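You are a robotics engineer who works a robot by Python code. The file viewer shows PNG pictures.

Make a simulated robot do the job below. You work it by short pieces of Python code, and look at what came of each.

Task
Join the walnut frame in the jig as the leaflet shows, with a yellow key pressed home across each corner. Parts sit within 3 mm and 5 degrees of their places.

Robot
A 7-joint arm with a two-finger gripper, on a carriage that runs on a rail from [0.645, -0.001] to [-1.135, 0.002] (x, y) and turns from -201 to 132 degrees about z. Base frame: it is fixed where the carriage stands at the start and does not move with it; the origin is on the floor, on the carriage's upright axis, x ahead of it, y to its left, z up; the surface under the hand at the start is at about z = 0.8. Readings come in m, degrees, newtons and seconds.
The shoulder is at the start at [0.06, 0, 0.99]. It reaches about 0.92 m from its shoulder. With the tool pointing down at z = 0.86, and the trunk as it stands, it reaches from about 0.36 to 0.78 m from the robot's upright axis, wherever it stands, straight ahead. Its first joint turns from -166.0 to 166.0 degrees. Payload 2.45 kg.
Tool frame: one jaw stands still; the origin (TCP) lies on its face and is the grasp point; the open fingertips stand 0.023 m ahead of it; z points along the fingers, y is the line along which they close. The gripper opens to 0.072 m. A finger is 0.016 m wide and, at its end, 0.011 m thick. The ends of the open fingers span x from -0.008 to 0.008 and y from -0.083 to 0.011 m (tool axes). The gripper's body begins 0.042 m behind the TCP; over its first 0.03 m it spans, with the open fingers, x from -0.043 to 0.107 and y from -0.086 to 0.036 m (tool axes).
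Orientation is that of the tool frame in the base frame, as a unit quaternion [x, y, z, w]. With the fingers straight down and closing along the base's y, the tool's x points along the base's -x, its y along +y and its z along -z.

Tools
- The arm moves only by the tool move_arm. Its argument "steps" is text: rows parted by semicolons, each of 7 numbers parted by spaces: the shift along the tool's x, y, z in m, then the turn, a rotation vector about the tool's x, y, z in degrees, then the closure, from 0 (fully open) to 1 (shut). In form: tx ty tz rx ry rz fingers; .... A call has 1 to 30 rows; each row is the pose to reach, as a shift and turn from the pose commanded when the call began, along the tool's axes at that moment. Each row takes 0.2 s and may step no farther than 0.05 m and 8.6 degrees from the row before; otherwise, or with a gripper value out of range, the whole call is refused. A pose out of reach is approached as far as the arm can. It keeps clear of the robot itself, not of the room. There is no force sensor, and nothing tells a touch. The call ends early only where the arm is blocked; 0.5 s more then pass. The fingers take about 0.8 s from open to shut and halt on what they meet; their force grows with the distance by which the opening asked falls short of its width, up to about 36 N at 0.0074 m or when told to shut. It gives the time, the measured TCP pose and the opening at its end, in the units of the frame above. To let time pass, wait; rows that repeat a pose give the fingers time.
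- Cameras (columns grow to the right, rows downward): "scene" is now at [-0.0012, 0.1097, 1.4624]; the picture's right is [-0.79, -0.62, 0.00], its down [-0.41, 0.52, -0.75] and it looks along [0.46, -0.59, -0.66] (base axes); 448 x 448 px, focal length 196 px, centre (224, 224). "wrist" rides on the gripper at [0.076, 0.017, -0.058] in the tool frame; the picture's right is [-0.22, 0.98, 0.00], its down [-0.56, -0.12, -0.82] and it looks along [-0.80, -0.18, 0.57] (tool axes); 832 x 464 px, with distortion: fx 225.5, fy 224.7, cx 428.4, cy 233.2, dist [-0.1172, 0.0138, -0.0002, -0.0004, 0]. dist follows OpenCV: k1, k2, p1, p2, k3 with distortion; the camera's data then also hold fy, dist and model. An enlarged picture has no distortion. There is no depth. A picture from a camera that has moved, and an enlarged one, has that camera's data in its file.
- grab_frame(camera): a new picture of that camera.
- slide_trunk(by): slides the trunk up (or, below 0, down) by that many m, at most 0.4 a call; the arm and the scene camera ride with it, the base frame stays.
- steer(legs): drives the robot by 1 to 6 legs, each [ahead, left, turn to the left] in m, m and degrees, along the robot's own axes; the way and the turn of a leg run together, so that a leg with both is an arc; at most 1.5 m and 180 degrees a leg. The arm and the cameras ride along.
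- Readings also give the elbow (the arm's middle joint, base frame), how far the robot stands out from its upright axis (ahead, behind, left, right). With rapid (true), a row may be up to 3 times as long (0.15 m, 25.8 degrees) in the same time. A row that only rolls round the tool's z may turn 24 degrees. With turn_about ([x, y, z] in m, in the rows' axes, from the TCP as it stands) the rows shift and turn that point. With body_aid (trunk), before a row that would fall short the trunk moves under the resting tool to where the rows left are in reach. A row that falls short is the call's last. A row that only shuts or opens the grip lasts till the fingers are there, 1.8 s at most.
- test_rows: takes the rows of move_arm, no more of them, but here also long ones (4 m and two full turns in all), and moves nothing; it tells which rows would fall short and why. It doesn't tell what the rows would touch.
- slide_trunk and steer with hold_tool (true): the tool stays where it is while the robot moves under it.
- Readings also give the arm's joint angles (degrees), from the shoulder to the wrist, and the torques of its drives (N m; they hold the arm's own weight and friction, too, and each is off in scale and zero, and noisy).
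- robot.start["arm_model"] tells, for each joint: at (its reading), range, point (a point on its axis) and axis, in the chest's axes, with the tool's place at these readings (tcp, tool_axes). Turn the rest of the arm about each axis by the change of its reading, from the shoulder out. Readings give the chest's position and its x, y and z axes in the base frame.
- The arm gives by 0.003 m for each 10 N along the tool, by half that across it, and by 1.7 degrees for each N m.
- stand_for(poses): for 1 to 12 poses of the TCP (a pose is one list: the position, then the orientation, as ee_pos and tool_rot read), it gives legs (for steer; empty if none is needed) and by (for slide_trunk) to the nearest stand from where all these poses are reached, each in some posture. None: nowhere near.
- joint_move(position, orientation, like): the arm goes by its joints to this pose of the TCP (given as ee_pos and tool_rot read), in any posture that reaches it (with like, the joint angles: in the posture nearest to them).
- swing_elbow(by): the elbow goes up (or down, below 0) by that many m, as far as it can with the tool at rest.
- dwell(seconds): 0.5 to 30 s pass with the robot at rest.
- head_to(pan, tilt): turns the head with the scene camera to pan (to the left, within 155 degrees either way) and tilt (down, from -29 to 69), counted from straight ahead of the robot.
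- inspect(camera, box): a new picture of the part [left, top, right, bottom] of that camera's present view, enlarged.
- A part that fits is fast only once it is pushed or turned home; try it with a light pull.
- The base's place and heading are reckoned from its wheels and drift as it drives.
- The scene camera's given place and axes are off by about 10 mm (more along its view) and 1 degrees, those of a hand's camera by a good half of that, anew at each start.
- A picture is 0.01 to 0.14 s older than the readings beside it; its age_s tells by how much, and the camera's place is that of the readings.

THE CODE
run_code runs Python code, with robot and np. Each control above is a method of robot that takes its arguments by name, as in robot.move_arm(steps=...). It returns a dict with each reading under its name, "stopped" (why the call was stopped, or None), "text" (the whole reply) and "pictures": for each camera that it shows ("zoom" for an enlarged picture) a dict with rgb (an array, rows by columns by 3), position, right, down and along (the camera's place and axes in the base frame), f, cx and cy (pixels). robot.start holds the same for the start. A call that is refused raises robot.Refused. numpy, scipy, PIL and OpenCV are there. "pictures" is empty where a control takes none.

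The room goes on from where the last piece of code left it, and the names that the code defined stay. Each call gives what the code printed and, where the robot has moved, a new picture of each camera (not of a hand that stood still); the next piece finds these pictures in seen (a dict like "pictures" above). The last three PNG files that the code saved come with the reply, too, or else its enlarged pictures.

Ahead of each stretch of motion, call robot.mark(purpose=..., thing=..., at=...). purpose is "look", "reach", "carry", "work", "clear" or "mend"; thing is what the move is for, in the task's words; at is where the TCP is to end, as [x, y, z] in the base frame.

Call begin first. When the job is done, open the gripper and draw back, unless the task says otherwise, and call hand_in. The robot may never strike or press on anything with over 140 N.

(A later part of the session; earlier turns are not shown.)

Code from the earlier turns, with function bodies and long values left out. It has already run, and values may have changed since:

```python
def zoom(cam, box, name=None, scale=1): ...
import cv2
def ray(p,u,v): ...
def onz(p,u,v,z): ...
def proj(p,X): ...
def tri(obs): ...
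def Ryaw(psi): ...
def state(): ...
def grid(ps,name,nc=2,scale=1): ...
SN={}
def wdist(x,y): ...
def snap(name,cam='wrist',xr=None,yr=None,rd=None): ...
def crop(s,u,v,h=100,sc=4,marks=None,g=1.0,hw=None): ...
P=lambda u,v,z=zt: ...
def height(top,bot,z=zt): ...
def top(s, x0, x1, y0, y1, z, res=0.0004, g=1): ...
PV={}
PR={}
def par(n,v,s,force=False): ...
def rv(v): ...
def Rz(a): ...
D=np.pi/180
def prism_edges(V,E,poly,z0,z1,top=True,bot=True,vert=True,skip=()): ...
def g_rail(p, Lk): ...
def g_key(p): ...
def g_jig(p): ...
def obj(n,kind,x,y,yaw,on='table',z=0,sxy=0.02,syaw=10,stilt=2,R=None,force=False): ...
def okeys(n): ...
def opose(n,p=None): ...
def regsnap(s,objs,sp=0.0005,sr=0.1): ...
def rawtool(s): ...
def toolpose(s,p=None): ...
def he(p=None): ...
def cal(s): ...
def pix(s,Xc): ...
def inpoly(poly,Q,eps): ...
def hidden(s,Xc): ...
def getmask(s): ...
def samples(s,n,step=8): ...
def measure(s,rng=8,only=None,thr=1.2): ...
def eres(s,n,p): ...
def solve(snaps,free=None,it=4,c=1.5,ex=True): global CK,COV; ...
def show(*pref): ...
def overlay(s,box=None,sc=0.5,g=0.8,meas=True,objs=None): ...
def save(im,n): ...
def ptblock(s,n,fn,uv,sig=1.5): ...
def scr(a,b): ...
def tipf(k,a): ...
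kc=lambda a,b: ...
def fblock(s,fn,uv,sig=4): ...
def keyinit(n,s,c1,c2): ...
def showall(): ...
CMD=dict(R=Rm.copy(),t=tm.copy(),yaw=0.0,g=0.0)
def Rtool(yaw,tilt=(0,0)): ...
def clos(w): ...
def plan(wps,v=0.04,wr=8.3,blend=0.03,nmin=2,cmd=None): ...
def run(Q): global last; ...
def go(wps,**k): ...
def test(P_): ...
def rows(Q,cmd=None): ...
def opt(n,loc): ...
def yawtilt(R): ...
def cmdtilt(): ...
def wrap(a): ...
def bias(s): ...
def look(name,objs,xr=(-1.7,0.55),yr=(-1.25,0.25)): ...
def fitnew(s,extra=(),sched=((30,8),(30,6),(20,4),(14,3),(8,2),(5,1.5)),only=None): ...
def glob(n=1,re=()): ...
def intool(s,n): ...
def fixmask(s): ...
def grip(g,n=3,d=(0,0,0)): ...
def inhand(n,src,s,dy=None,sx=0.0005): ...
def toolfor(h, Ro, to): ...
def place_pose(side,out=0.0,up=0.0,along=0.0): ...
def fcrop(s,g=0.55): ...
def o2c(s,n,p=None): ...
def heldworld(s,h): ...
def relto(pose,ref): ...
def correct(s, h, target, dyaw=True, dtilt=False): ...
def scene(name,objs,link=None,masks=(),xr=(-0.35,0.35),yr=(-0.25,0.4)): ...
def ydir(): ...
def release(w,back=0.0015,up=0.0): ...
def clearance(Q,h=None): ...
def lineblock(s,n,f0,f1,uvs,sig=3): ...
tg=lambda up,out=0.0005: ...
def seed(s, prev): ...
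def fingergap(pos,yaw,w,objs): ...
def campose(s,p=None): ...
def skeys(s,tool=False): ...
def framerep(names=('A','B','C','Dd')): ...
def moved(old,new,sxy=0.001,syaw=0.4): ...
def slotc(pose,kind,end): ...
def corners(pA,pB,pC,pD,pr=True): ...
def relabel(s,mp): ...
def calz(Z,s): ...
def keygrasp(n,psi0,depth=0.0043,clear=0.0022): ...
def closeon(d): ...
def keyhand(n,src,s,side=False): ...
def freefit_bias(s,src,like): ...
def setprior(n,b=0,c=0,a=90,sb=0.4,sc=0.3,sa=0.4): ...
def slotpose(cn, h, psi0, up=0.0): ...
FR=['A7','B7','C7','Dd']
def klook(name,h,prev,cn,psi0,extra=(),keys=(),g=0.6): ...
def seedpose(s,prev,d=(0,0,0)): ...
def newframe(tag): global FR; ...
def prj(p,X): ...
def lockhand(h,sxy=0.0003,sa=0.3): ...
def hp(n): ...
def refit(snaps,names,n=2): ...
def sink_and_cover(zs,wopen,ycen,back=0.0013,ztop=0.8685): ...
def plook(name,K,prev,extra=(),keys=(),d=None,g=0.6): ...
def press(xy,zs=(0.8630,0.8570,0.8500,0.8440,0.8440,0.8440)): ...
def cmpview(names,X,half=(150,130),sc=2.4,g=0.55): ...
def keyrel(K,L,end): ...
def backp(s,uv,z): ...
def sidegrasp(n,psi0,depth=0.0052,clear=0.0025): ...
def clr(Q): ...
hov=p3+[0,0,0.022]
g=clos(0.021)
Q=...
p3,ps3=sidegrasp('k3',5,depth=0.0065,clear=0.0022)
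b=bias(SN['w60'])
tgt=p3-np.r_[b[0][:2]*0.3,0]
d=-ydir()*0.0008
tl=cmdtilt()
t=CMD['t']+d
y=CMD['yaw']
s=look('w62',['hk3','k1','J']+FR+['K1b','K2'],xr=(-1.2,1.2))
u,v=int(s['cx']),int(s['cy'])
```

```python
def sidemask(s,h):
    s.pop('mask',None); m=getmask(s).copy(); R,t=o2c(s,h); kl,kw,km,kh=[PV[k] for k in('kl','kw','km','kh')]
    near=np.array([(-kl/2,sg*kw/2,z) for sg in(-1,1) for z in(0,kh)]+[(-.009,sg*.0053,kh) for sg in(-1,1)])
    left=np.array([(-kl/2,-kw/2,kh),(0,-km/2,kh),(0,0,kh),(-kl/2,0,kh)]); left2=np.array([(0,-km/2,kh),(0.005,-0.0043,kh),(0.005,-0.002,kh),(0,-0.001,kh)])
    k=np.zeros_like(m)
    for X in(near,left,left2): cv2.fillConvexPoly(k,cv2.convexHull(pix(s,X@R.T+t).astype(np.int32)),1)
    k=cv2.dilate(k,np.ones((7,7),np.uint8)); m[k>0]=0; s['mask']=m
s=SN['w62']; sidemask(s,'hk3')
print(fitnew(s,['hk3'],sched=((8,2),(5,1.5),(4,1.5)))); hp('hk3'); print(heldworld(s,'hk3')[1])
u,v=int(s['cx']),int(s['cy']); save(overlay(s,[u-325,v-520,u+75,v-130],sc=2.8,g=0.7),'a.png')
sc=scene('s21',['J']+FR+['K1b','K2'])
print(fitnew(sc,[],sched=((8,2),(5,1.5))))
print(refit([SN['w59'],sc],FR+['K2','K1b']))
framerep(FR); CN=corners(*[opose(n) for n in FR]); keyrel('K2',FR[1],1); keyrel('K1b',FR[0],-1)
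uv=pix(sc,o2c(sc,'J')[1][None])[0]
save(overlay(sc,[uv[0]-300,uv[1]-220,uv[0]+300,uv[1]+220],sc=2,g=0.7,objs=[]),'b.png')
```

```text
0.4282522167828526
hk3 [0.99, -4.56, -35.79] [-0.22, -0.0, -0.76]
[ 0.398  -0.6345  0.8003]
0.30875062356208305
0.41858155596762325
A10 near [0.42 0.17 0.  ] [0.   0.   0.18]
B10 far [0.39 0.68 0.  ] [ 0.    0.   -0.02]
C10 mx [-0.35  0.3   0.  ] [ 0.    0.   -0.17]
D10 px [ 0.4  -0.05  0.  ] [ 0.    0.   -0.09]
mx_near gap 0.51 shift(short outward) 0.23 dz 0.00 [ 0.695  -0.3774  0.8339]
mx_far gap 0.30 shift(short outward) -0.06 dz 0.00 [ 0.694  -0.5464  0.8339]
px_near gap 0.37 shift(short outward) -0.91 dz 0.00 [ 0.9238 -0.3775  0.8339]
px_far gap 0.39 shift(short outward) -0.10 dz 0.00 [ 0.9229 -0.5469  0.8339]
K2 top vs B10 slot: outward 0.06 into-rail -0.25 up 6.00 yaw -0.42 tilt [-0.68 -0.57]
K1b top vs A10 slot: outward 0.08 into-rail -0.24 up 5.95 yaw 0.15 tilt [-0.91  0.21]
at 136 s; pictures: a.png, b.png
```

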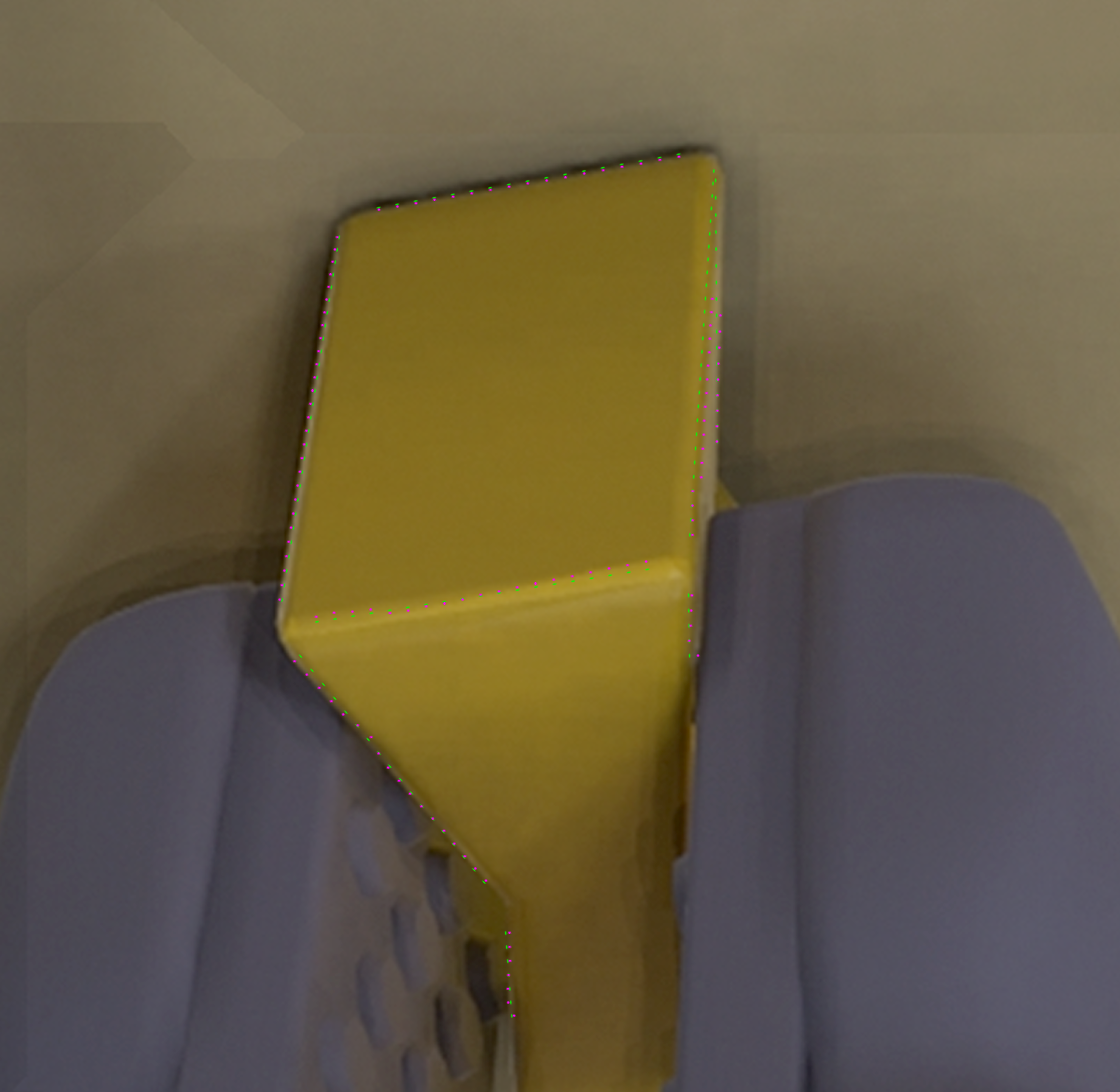

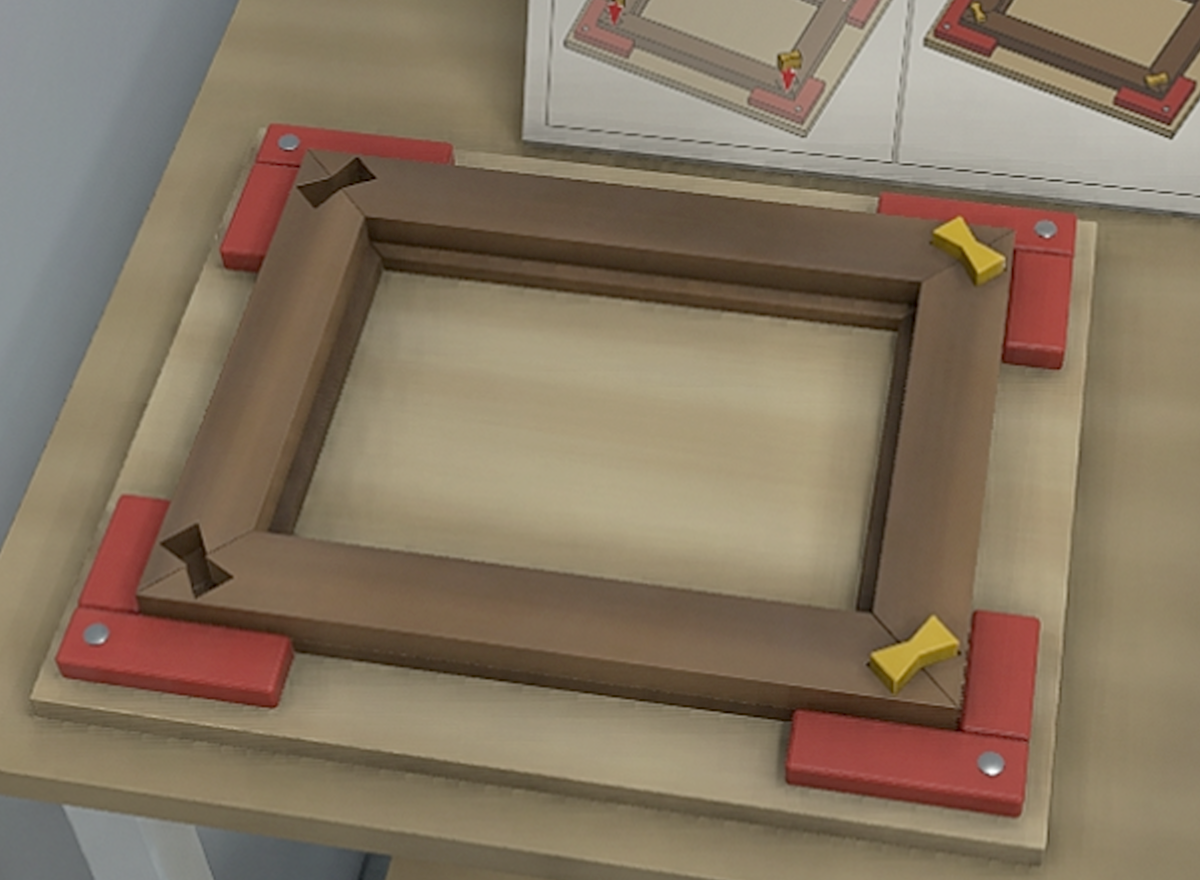

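```python
s=SN['w62']
PV['hk3_z']=-0.03615; PR['hk3_z']=(-0.03615,0.0001); setprior('hk3',0,0.0,-0.3,sb=0.6,sc=0.3,sa=0.7)
fitnew(s,['hk3'],sched=((5,1.5),(4,1.5))); hp('hk3'); lockhand('hk3',sa=0.5); PR['hk3_z']=(PV['hk3_z'],0.00012)
R,t=toolfor('hk3',*slotpose(CN['px_far'],'hk3',45,up=0.003)); yw,tl=yawtilt(R); print(t,yw,tl)
c=CMD['t']
Q=plan([(c+[-0.001,0.002,0.02],CMD['yaw'],1),((0.388,-0.58,0.885),CMD['yaw'],1),((0.43,-0.532,0.9),12,1),((0.70,-0.528,0.903),yw,1,tl),(t+[-0.05,0.008,0.024],yw,1,tl),(t+[0,0,0.014],yw,1,tl),(t,yw,1,tl)],v=0.044,blend=0.02)
Q=np.r_[Q,Q[-1:]]
print(np.round(Q[:,:4],4),clr(Q),clr([Q[-1],Q[-1]-[0,0,0.018,0,0,0,0]]))
print(robot.test_rows(steps=rows(Q))['text'])
```

```text
hk3 [1.1, -4.65, -36.14] [-0.7, -0.03, -0.18]
[ 0.9189 -0.5443  0.873 ] 45.59090702155287 [-0.1108  0.1482]
[[ 0.3962 -0.6259  0.8521  4.0891]
 [ 0.391  -0.5966  0.8749  4.1003]
 [ 0.4037 -0.5621  0.8906  7.0499]
 [ 0.4334 -0.5341  0.8994 12.2971]
 [ 0.4752 -0.5313  0.9005 17.6231]
 [ 0.5173 -0.5307  0.901  22.8601]
 [ 0.5594 -0.5301  0.9014 28.0971]
 [ 0.6015 -0.5295  0.9019 33.3341]
 [ 0.6436 -0.5288  0.9024 38.5711]
 [ 0.6857 -0.5282  0.9028 43.7656]
 [ 0.7277 -0.5294  0.902  45.5899]
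 [ 0.7698 -0.5314  0.9005 45.5909]
 [ 0.8118 -0.5335  0.899  45.5909]
 [ 0.8538 -0.5356  0.8975 45.5909]
 [ 0.8951 -0.5405  0.8918 45.5909]
 [ 0.9167 -0.544   0.8811 45.5909]
 [ 0.9189 -0.5443  0.873  45.5909]
 [ 0.9189 -0.5443  0.873  45.5909]] leaflet 0.0166 xmax 1.000 ymin -0.714 leaflet 0.0289 xmax 1.000 ymin -0.624
every row is in reach
at 136 s; pictures: scene, wrist
```

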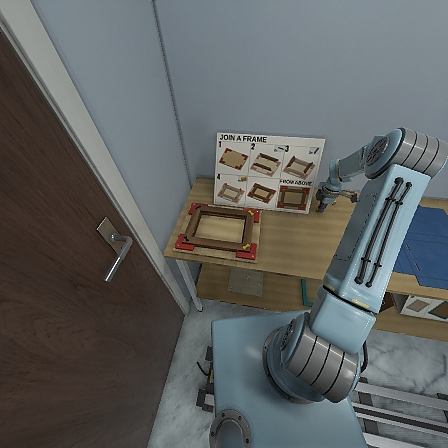

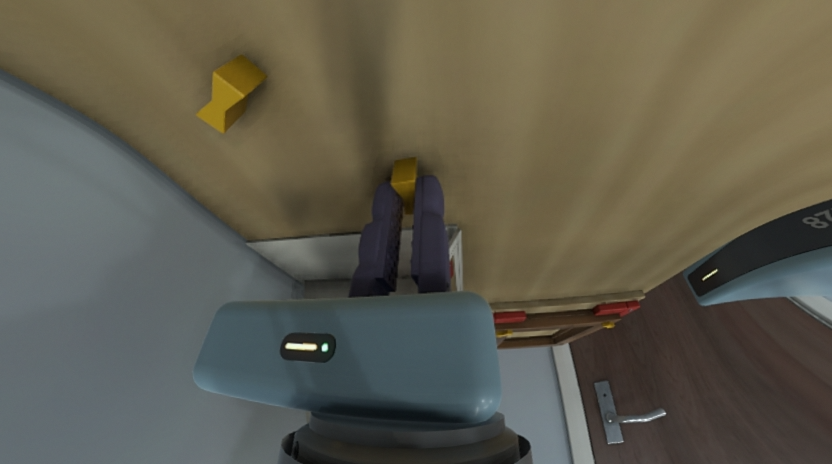

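```python
Q[-2,2]+=0.002
robot.mark(purpose='carry',thing='third yellow key',at=list(map(float,t-[0,0,0.015])))
run(Q)
def klook2(name,h,prev,cn,psi0,extra=(),keys=(),g=0.6):
    s=look(name,[h,'J']+FR+list(keys),xr=(-1.0,1.2),yr=(-1.25,0.25)); sidemask(s,h)
    if prev: seed(s,prev)
    m=fitnew(s,list(extra),sched=((30,6),(20,5),(14,3),(8,2),(5,1.5)))
    print('fit',round(m,2),'key vs slot',*relto(heldworld(s,h),slotpose(corners(*[opose(n) for n in FR],pr=False)[cn],h,psi0)),'bias',np.round(bias(s)[0]*1e3,2))
    u,v=int(s['cx']),int(s['cy']); save(overlay(s,[u-375,v-600,u+75,v-200],sc=2.6,g=g),'a.png'); return s
s=klook2('w63','hk3',None,'px_far',45,extra=['hk3'],keys=['K1b','K2']); hp('hk3')
save(overlay(s,sc=0.45,g=0.6),'b.png')
```

```text
rows 18 t 140.2 stopped None cmd [ 0.9189 -0.5443  0.873 ] 45.59 | cam-cmd mm [0.5 0.  0.5] ee-cmd [1.4 0.1 1.5] rot [ 0.18 -0.01 -0.17] w 0.0091 
  q [-10.8, 52.5, 22.5, 75.8, -39.3, 65.5, -100.3] tq [0.68, -28.06, 3.02, -6.79, 0.0, -0.22, -0.07] trunk [-0.473, 0.117]
fit 0.45 key vs slot [ 0.38 -0.58  3.79] [ 0.21  0.17 -0.22] bias [ 0.67 -0.25  0.78]
hk3 [1.11, -4.62, -36.13] [-0.77, 0.1, 0.14]
at 140 s; pictures: scene, wrist, a.png, b.png
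```

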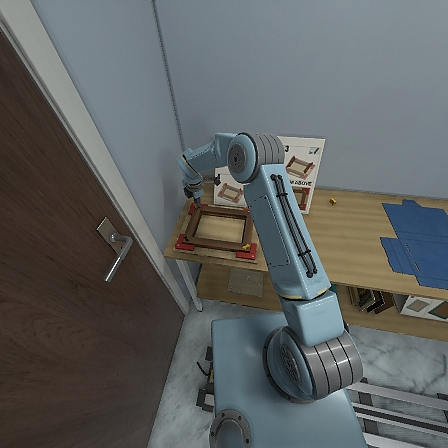

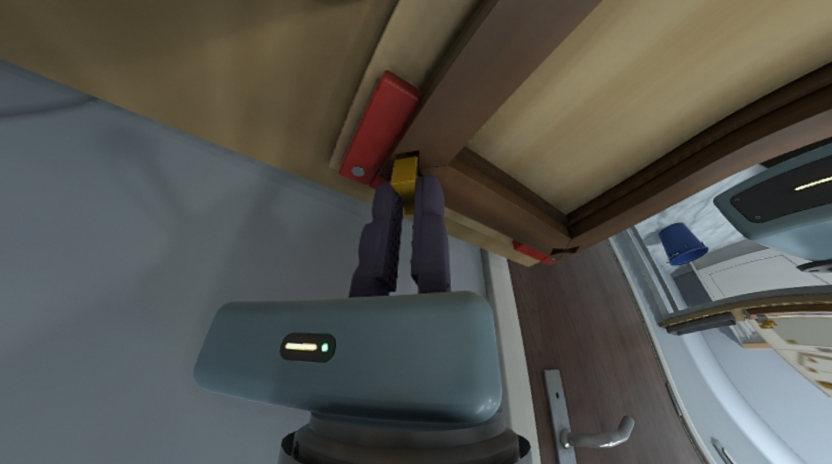

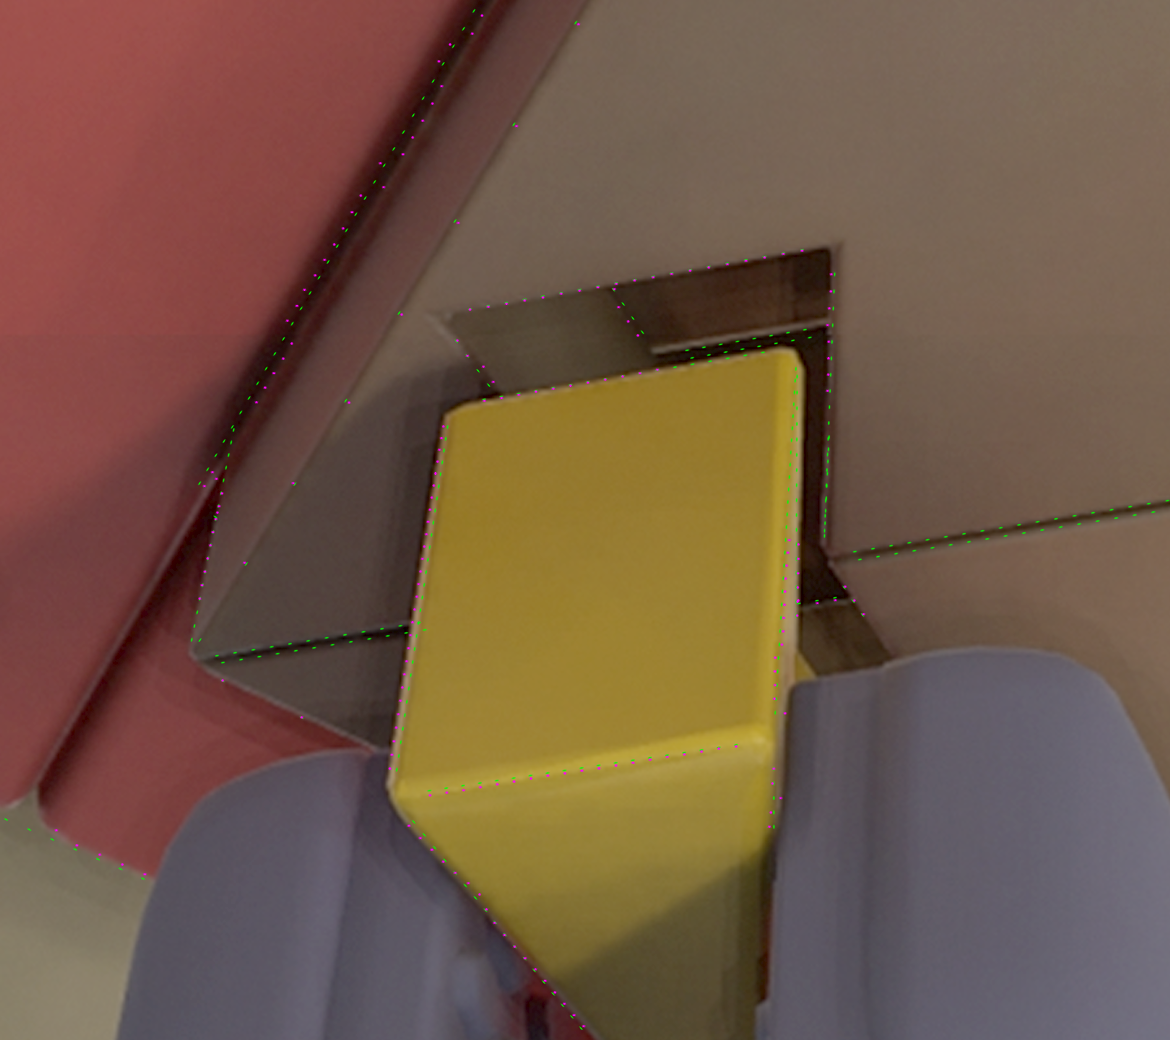

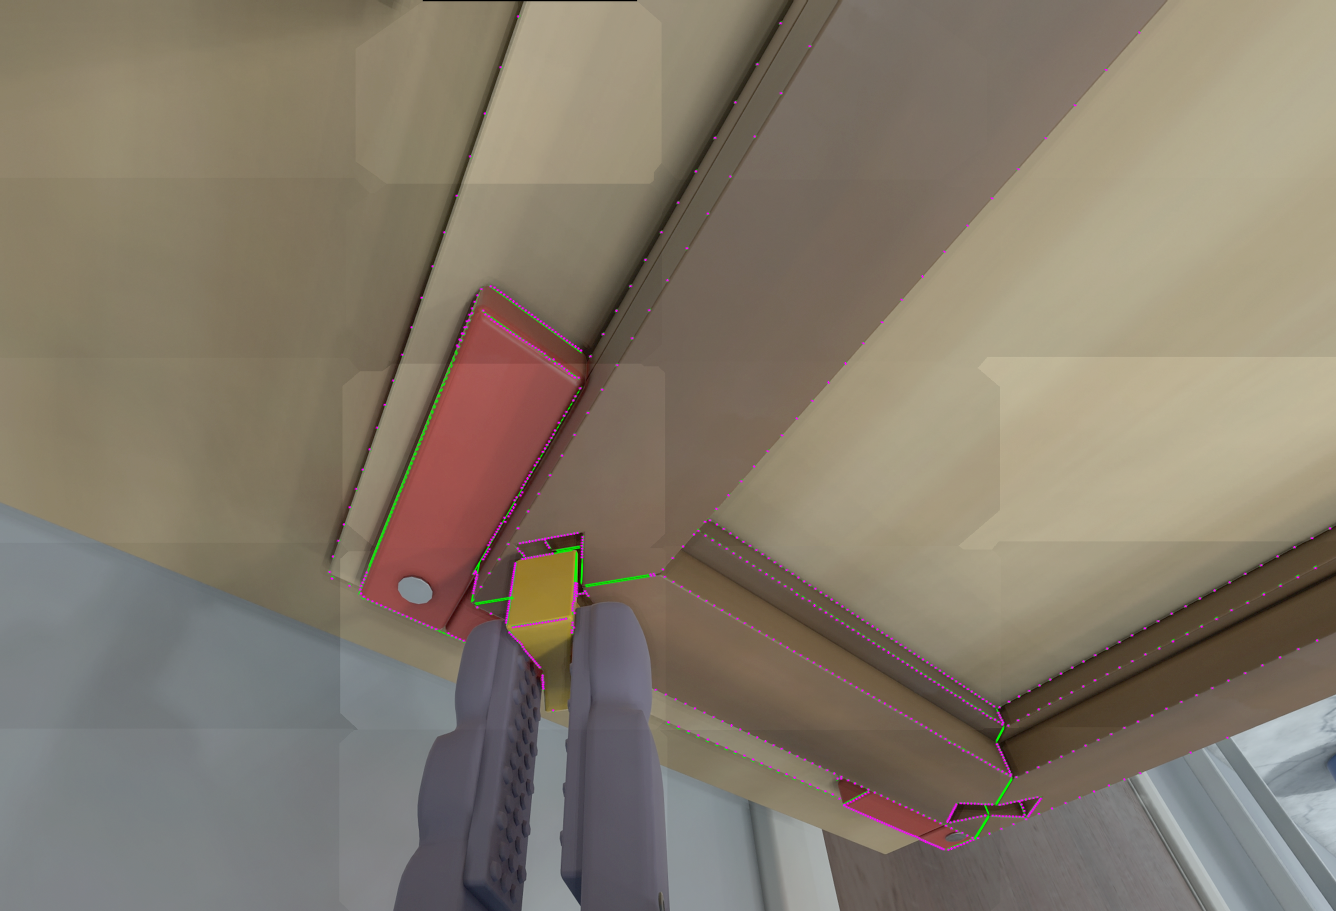

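```python
print(refit([SN['w63'],SN['w59'],SN['s21']],FR+['hk3']))
CN=corners(*[opose(n) for n in FR]); s=SN['w63']; hp('hk3')
print(relto(heldworld(s,'hk3'),slotpose(CN['px_far'],'hk3',45)),bias(s))
save(cmpview(['w63'],CN['px_near']['c'],half=(130,90),sc=5),'b.png')
wp=correct(s,'hk3',slotpose(CN['px_far'],'hk3',45,up=0.0007),dyaw=False); b=bias(s)[0]
wp=(wp[0]+0.6*b,)+wp[1:]; print(wp)
go([wp],v=0.004,nmin=2)
s=klook2('w64','hk3',SN['w63'],'px_far',45,keys=['K1b','K2'])
```

```text
0.3911430871237362
mx_near gap 0.42 shift(short outward) 0.15 dz 0.00 [ 0.6949 -0.3774  0.8339]
mx_far gap 0.33 shift(short outward) -0.00 dz 0.00 [ 0.694  -0.5464  0.8339]
px_near gap 0.62 shift(short outward) -0.77 dz 0.00 [ 0.9238 -0.3775  0.8339]
px_far gap 0.31 shift(short outward) -0.11 dz 0.00 [ 0.923  -0.5469  0.8339]
hk3 [1.11, -4.61, -36.14] [-0.66, 0.19, 0.21]
(array([ 0.44, -0.58,  3.74]), array([ 0.31,  0.24, -0.12])) (array([ 0.0008, -0.0002,  0.0007]), np.float64(-0.1662415892195952), array([ 0.1784, -0.0409]))
(array([ 0.9186, -0.5444,  0.8704]), np.float64(45.59090702155287), 1.0, array([-0.1108,  0.1482]))
rows 3 t 140.9 stopped None cmd [ 0.9186 -0.5444  0.8704] 45.59 | cam-cmd mm [-0.2 -0.7  0.7] ee-cmd [0.6 0.6 0.9] rot [ 0.11 -0.09 -0.11] w 0.0091 
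  q [-10.7, 52.7, 22.4, 76.0, -39.3, 65.1, -100.2] tq [0.59, -27.75, 3.15, -6.59, 0.07, -0.21, 0.0] trunk [-0.473, 0.117]
fit 0.38 key vs slot [-0.36 -0.18  1.34] [ 0.25  0.22 -0.09] bias [ 0.14 -0.45  0.93]
at 141 s; pictures: scene, wrist, b.png, a.png
```

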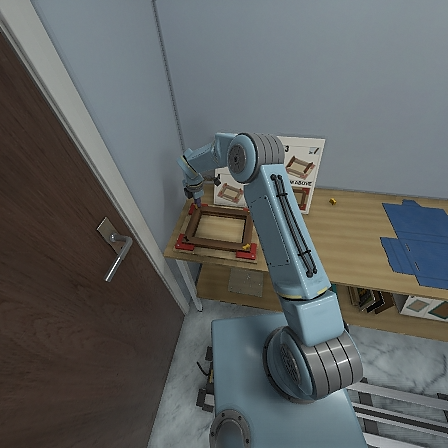

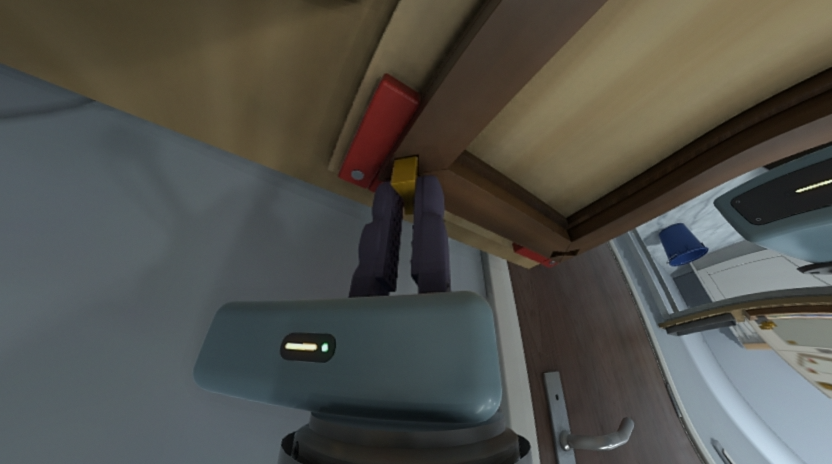

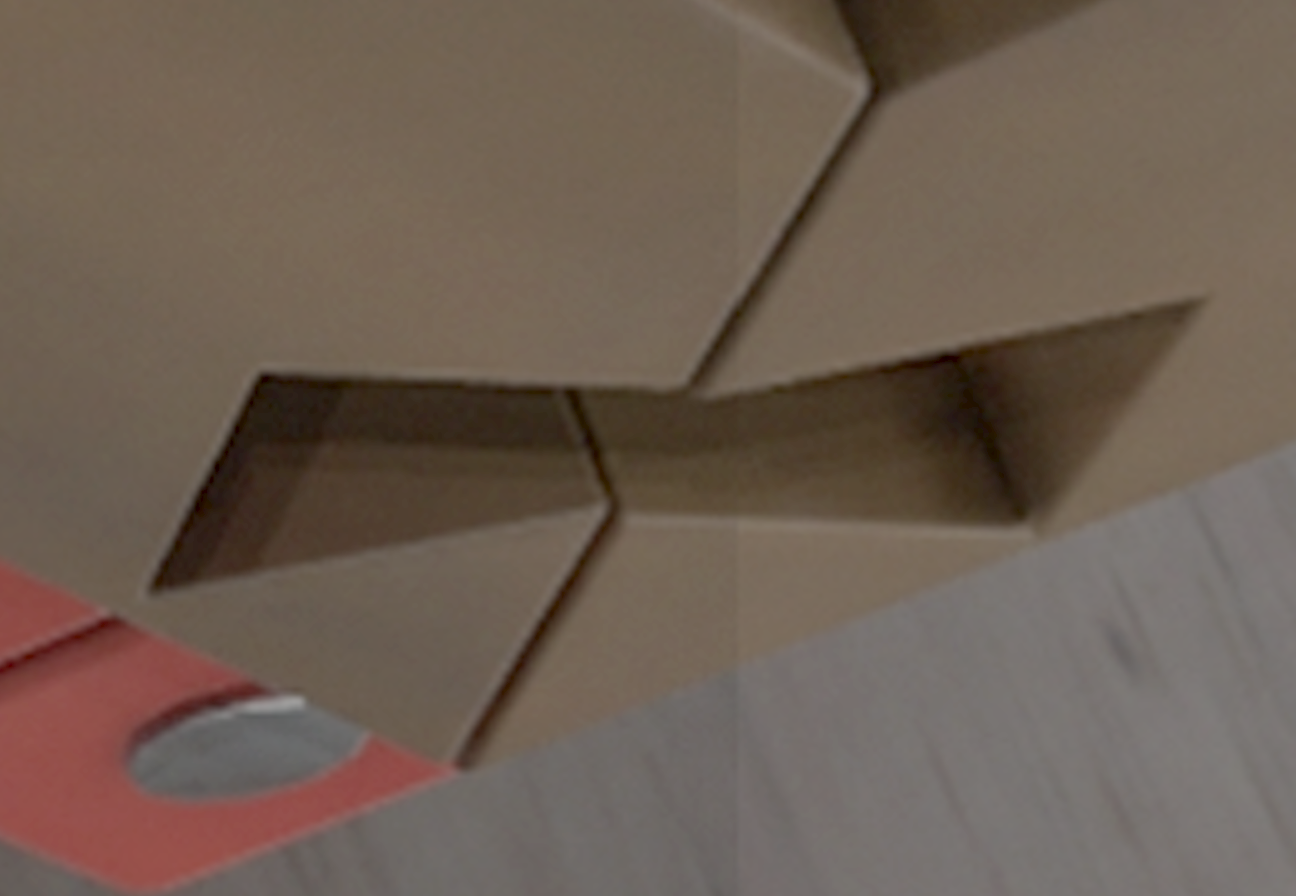

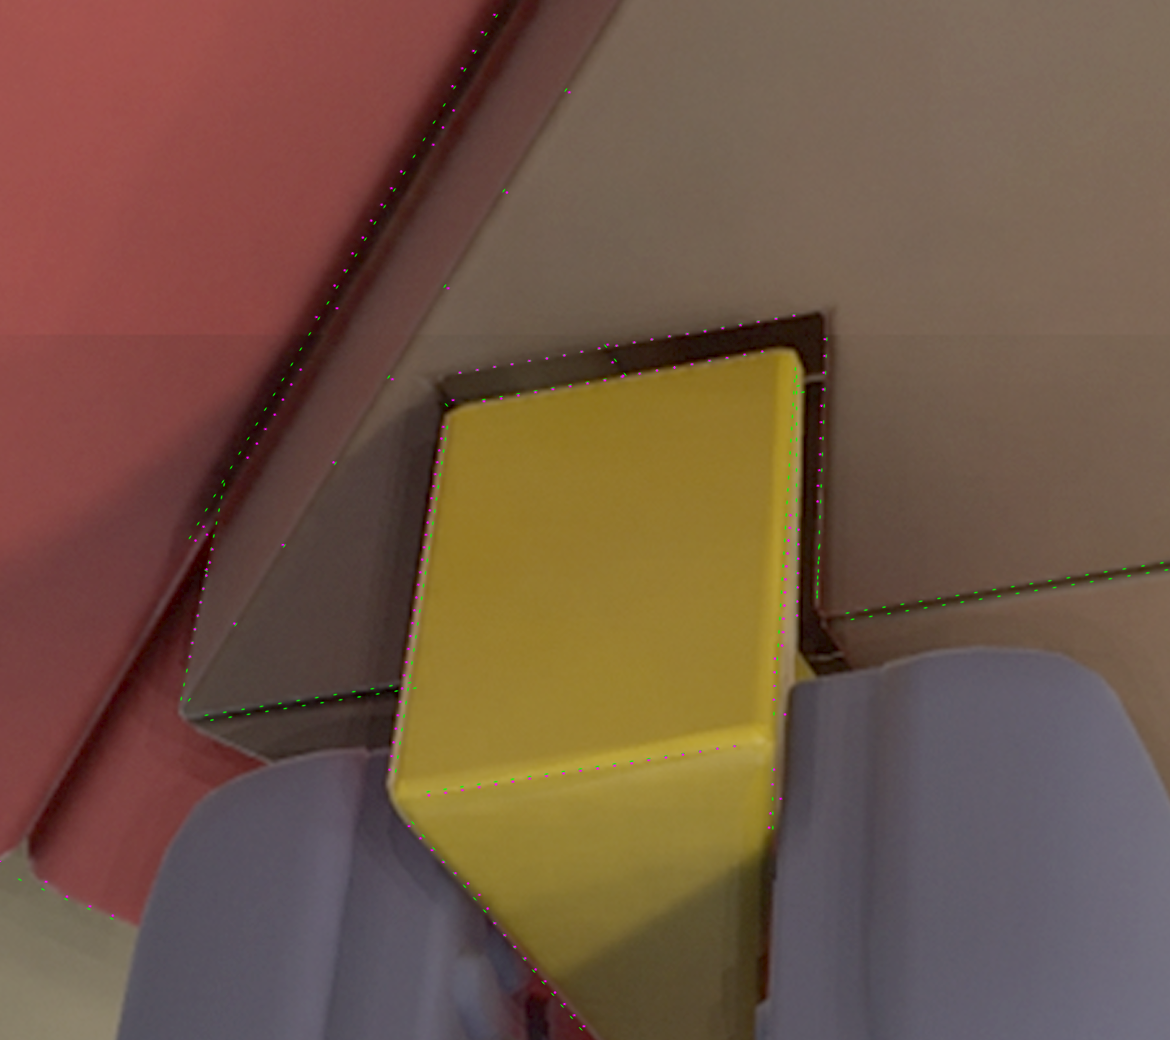

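```python
tl=cmdtilt(); y=CMD['yaw']; t=CMD['t']+[0.0001,0.0003,0]
run(np.array([np.r_[t+[0,0,-0.0008],y,1,tl],np.r_[t+[0,0,-0.002],y,1,tl],np.r_[t+[0,0,-0.0035],y,1,tl],np.r_[t+[0,0,-0.0052],y,1,tl]]))
s=klook2('w65','hk3',SN['w64'],'px_far',45,keys=['K1b','K2'])
```

```text
rows 4 t 142.0 stopped None cmd [ 0.9187 -0.5441  0.8652] 45.59 | cam-cmd mm [-0.7  0.3  0.8] ee-cmd [ 2.8 -0.7  1. ] rot [ 0.23 -0.02 -0.05] w 0.0091 
  q [-10.9, 53.2, 22.4, 76.1, -39.3, 64.6, -99.9] tq [0.63, -28.31, 2.98, -6.55, -0.04, -0.19, 0.01] trunk [-0.473, 0.117]
fit 0.34 key vs slot [ 0.27 -0.59 -4.22] [ 0.34  0.22 -0.07] bias [ 0.81 -0.64  0.58]
at 142 s; pictures: scene, wrist, a.png
```

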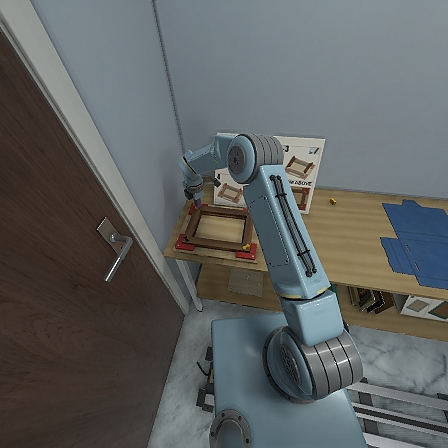

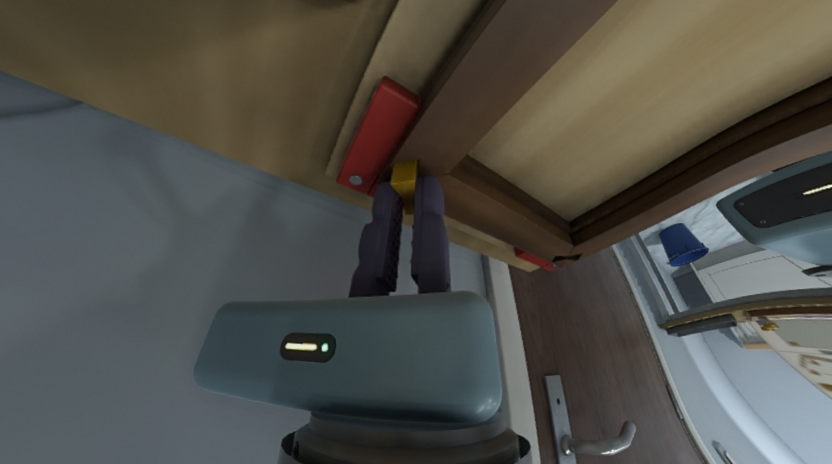

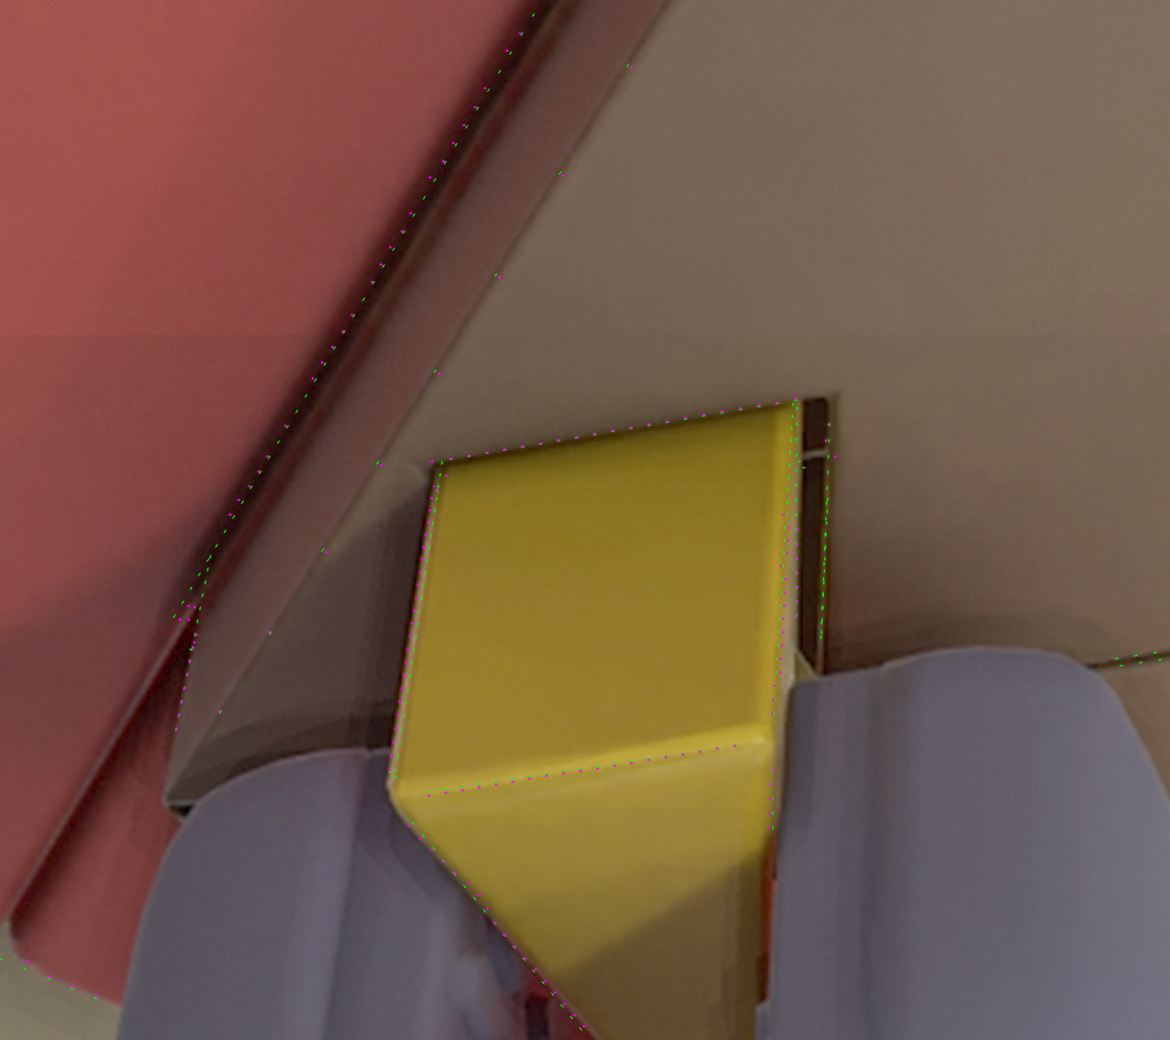

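```python
tl=cmdtilt(); y=CMD['yaw']; t=CMD['t'].copy(); d=np.array([-0.0003,0.0015,-0.0068])
run(np.array([np.r_[t+d*f,y,1,tl] for f in (0.3,0.65,0.9,1.0)]))
newframe('11')
s=klook2('w66','hk3',SN['w65'],'px_far',45,keys=['K1b','K2'])
print(fitnew(s,FR,sched=((8,2),(5,1.5),(4,1.5))))
framerep(FR); CN=corners(*[opose(n) for n in FR])
print(relto(heldworld(s,'hk3'),slotpose(CN['px_far'],'hk3',45)),bias(s))
save(cmpview(['w63','w66'],CN['px_near']['c'],half=(110,90),sc=3.5),'b.png')
```

```text
rows 4 t 142.9 stopped None cmd [ 0.9184 -0.5426  0.8584] 45.59 | cam-cmd mm [ 0.5 -0.3  1.6] ee-cmd [ 0.8 -1.1  1.2] rot [ 0.07 -0.1  -0.21] w 0.0091 
  q [-10.9, 53.4, 22.3, 76.9, -39.2, 63.2, -98.9] tq [-0.1, -26.33, 2.8, -6.16, 0.09, 0.07, -0.01] trunk [-0.473, 0.117]
fit 0.45 key vs slot [ 0.7   0.51 -9.89] [ 0.24  0.41 -0.1 ] bias [ 0.69 -0.93  1.7 ]
0.3483148421955474
A11 near [ 0.28 -0.07  0.  ] [0.   0.   0.14]
B11 far [0.44 0.69 0.  ] [0.  0.  0.1]
C11 mx [-0.34  0.3   0.  ] [ 0.    0.   -0.17]
D11 px [0.2  0.33 0.  ] [ 0.    0.   -0.36]
mx_near gap 0.28 shift(short outward) 0.24 dz 0.00 [ 0.6949 -0.3775  0.8339]
mx_far gap 0.42 shift(short outward) -0.31 dz 0.00 [ 0.6939 -0.5465  0.8339]
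px_near gap 0.60 shift(short outward) 0.16 dz 0.00 [ 0.9241 -0.3775  0.8339]
px_far gap 0.46 shift(short outward) -0.09 dz 0.00 [ 0.9229 -0.5466  0.8339]
(array([  0.85,   0.24, -10.09]), array([ 0.18,  0.31, -0.15])) (array([ 0.0008, -0.0008,  0.0015]), np.float64(-0.20189007765887368), array([ 0.0326, -0.0914]))
at 143 s; pictures: scene, wrist, a.png, b.png
```

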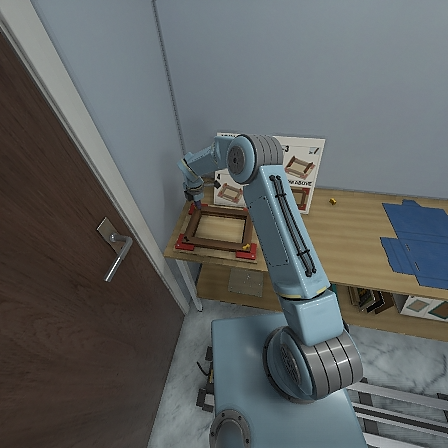

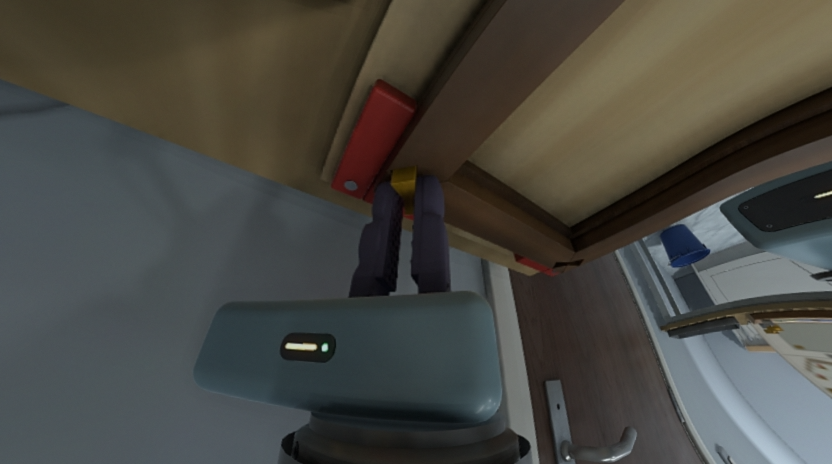

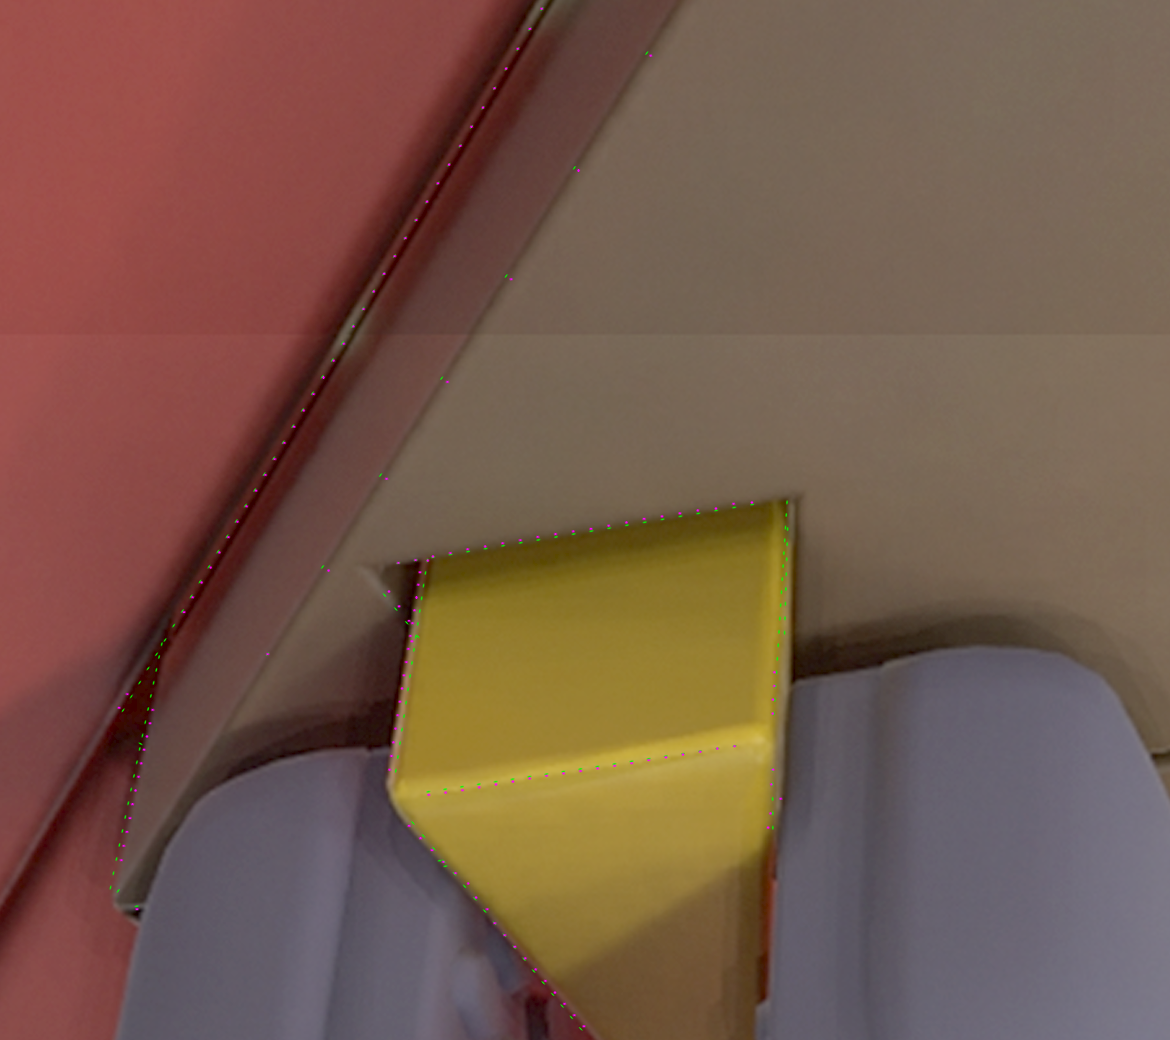

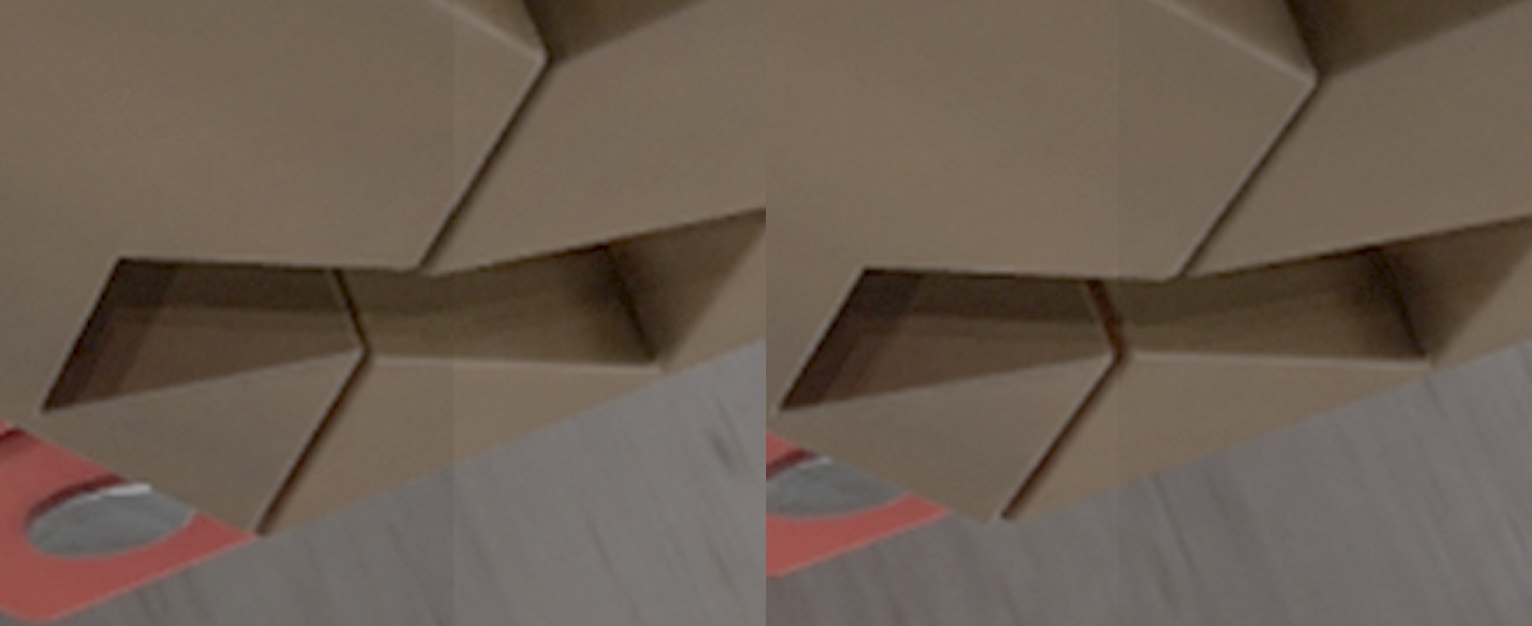

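```python
pc,y,tl=sink_and_cover([0.8574],0.0165,-0.0046,back=0.0012,ztop=0.8700)
pc=np.r_[CN['px_far']['c'][:2]-[0.0007,-0.0003],0.8695]
robot.mark(purpose='work',thing='third yellow key',at=[float(pc[0]),float(pc[1]),0.862])
run(np.array([np.r_[(pc+CMD['t'])/2,y,0.92,tl],np.r_[pc,y,1,tl]]))
Rk,tk=slotpose(CN['px_far'],'hk3',45,up=-0.0135)
obj('K3','K',tk[0],tk[1],np.degrees(np.arctan2(Rk[1,0],Rk[0,0])),on='free',z=tk[2],sxy=0.001,syaw=1,stilt=0.7,force=True)
s=plook('w67','K3',SN['w64'],keys=['K1b','K2'])
keyrel('K3',FR[1],-1)
u,v=int(s['cx']),int(s['cy']); save(overlay(s,[u-325,v-650,u+125,v-250],sc=2.6,g=0.6),'a.png')
```

```text
rows 6 t 144.8 stopped None cmd [ 0.9176 -0.5417  0.871 ] 45.59 | cam-cmd mm [ 0.5 -0.8  1.1] ee-cmd [1.5 0.2 0.1] rot [ 0.1  -0.1  -0.11] w 0.0164 
  q [-10.7, 52.3, 22.5, 76.8, -39.2, 64.6, -99.8] tq [0.49, -27.95, 3.03, -6.87, -0.04, -0.06, -0.07] trunk [-0.473, 0.117]
rows 2 t 145.5 stopped None cmd [ 0.9222 -0.5463  0.8695] 45.59 | cam-cmd mm [ 0.9 -0.6  0. ] ee-cmd [ 1.3 -0.8  0. ] rot [ 0.12  0.11 -0.11] w 0.0 
  q [-11.1, 53.3, 22.3, 74.9, -39.4, 65.6, -100.4] tq [0.36, -27.98, 2.91, -6.7, -0.02, -0.2, -0.02] trunk [-0.473, 0.117]
fit 0.34 TCP [ 0.9231 -0.5473  0.8694] bias [ 0.93 -1.02 -0.05] key [ 0.9225 -0.547   0.821 ] in tool (array([-0.0001,  0.0006, -0.0484]), array([-0.0861, -0.2476, -0.7039]))
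K3 top vs B11 slot: outward -0.05 into-rail 0.38 up 6.53 yaw -0.26 tilt [-0.11 -0.16]
at 145 s; pictures: scene, wrist, a.png
```

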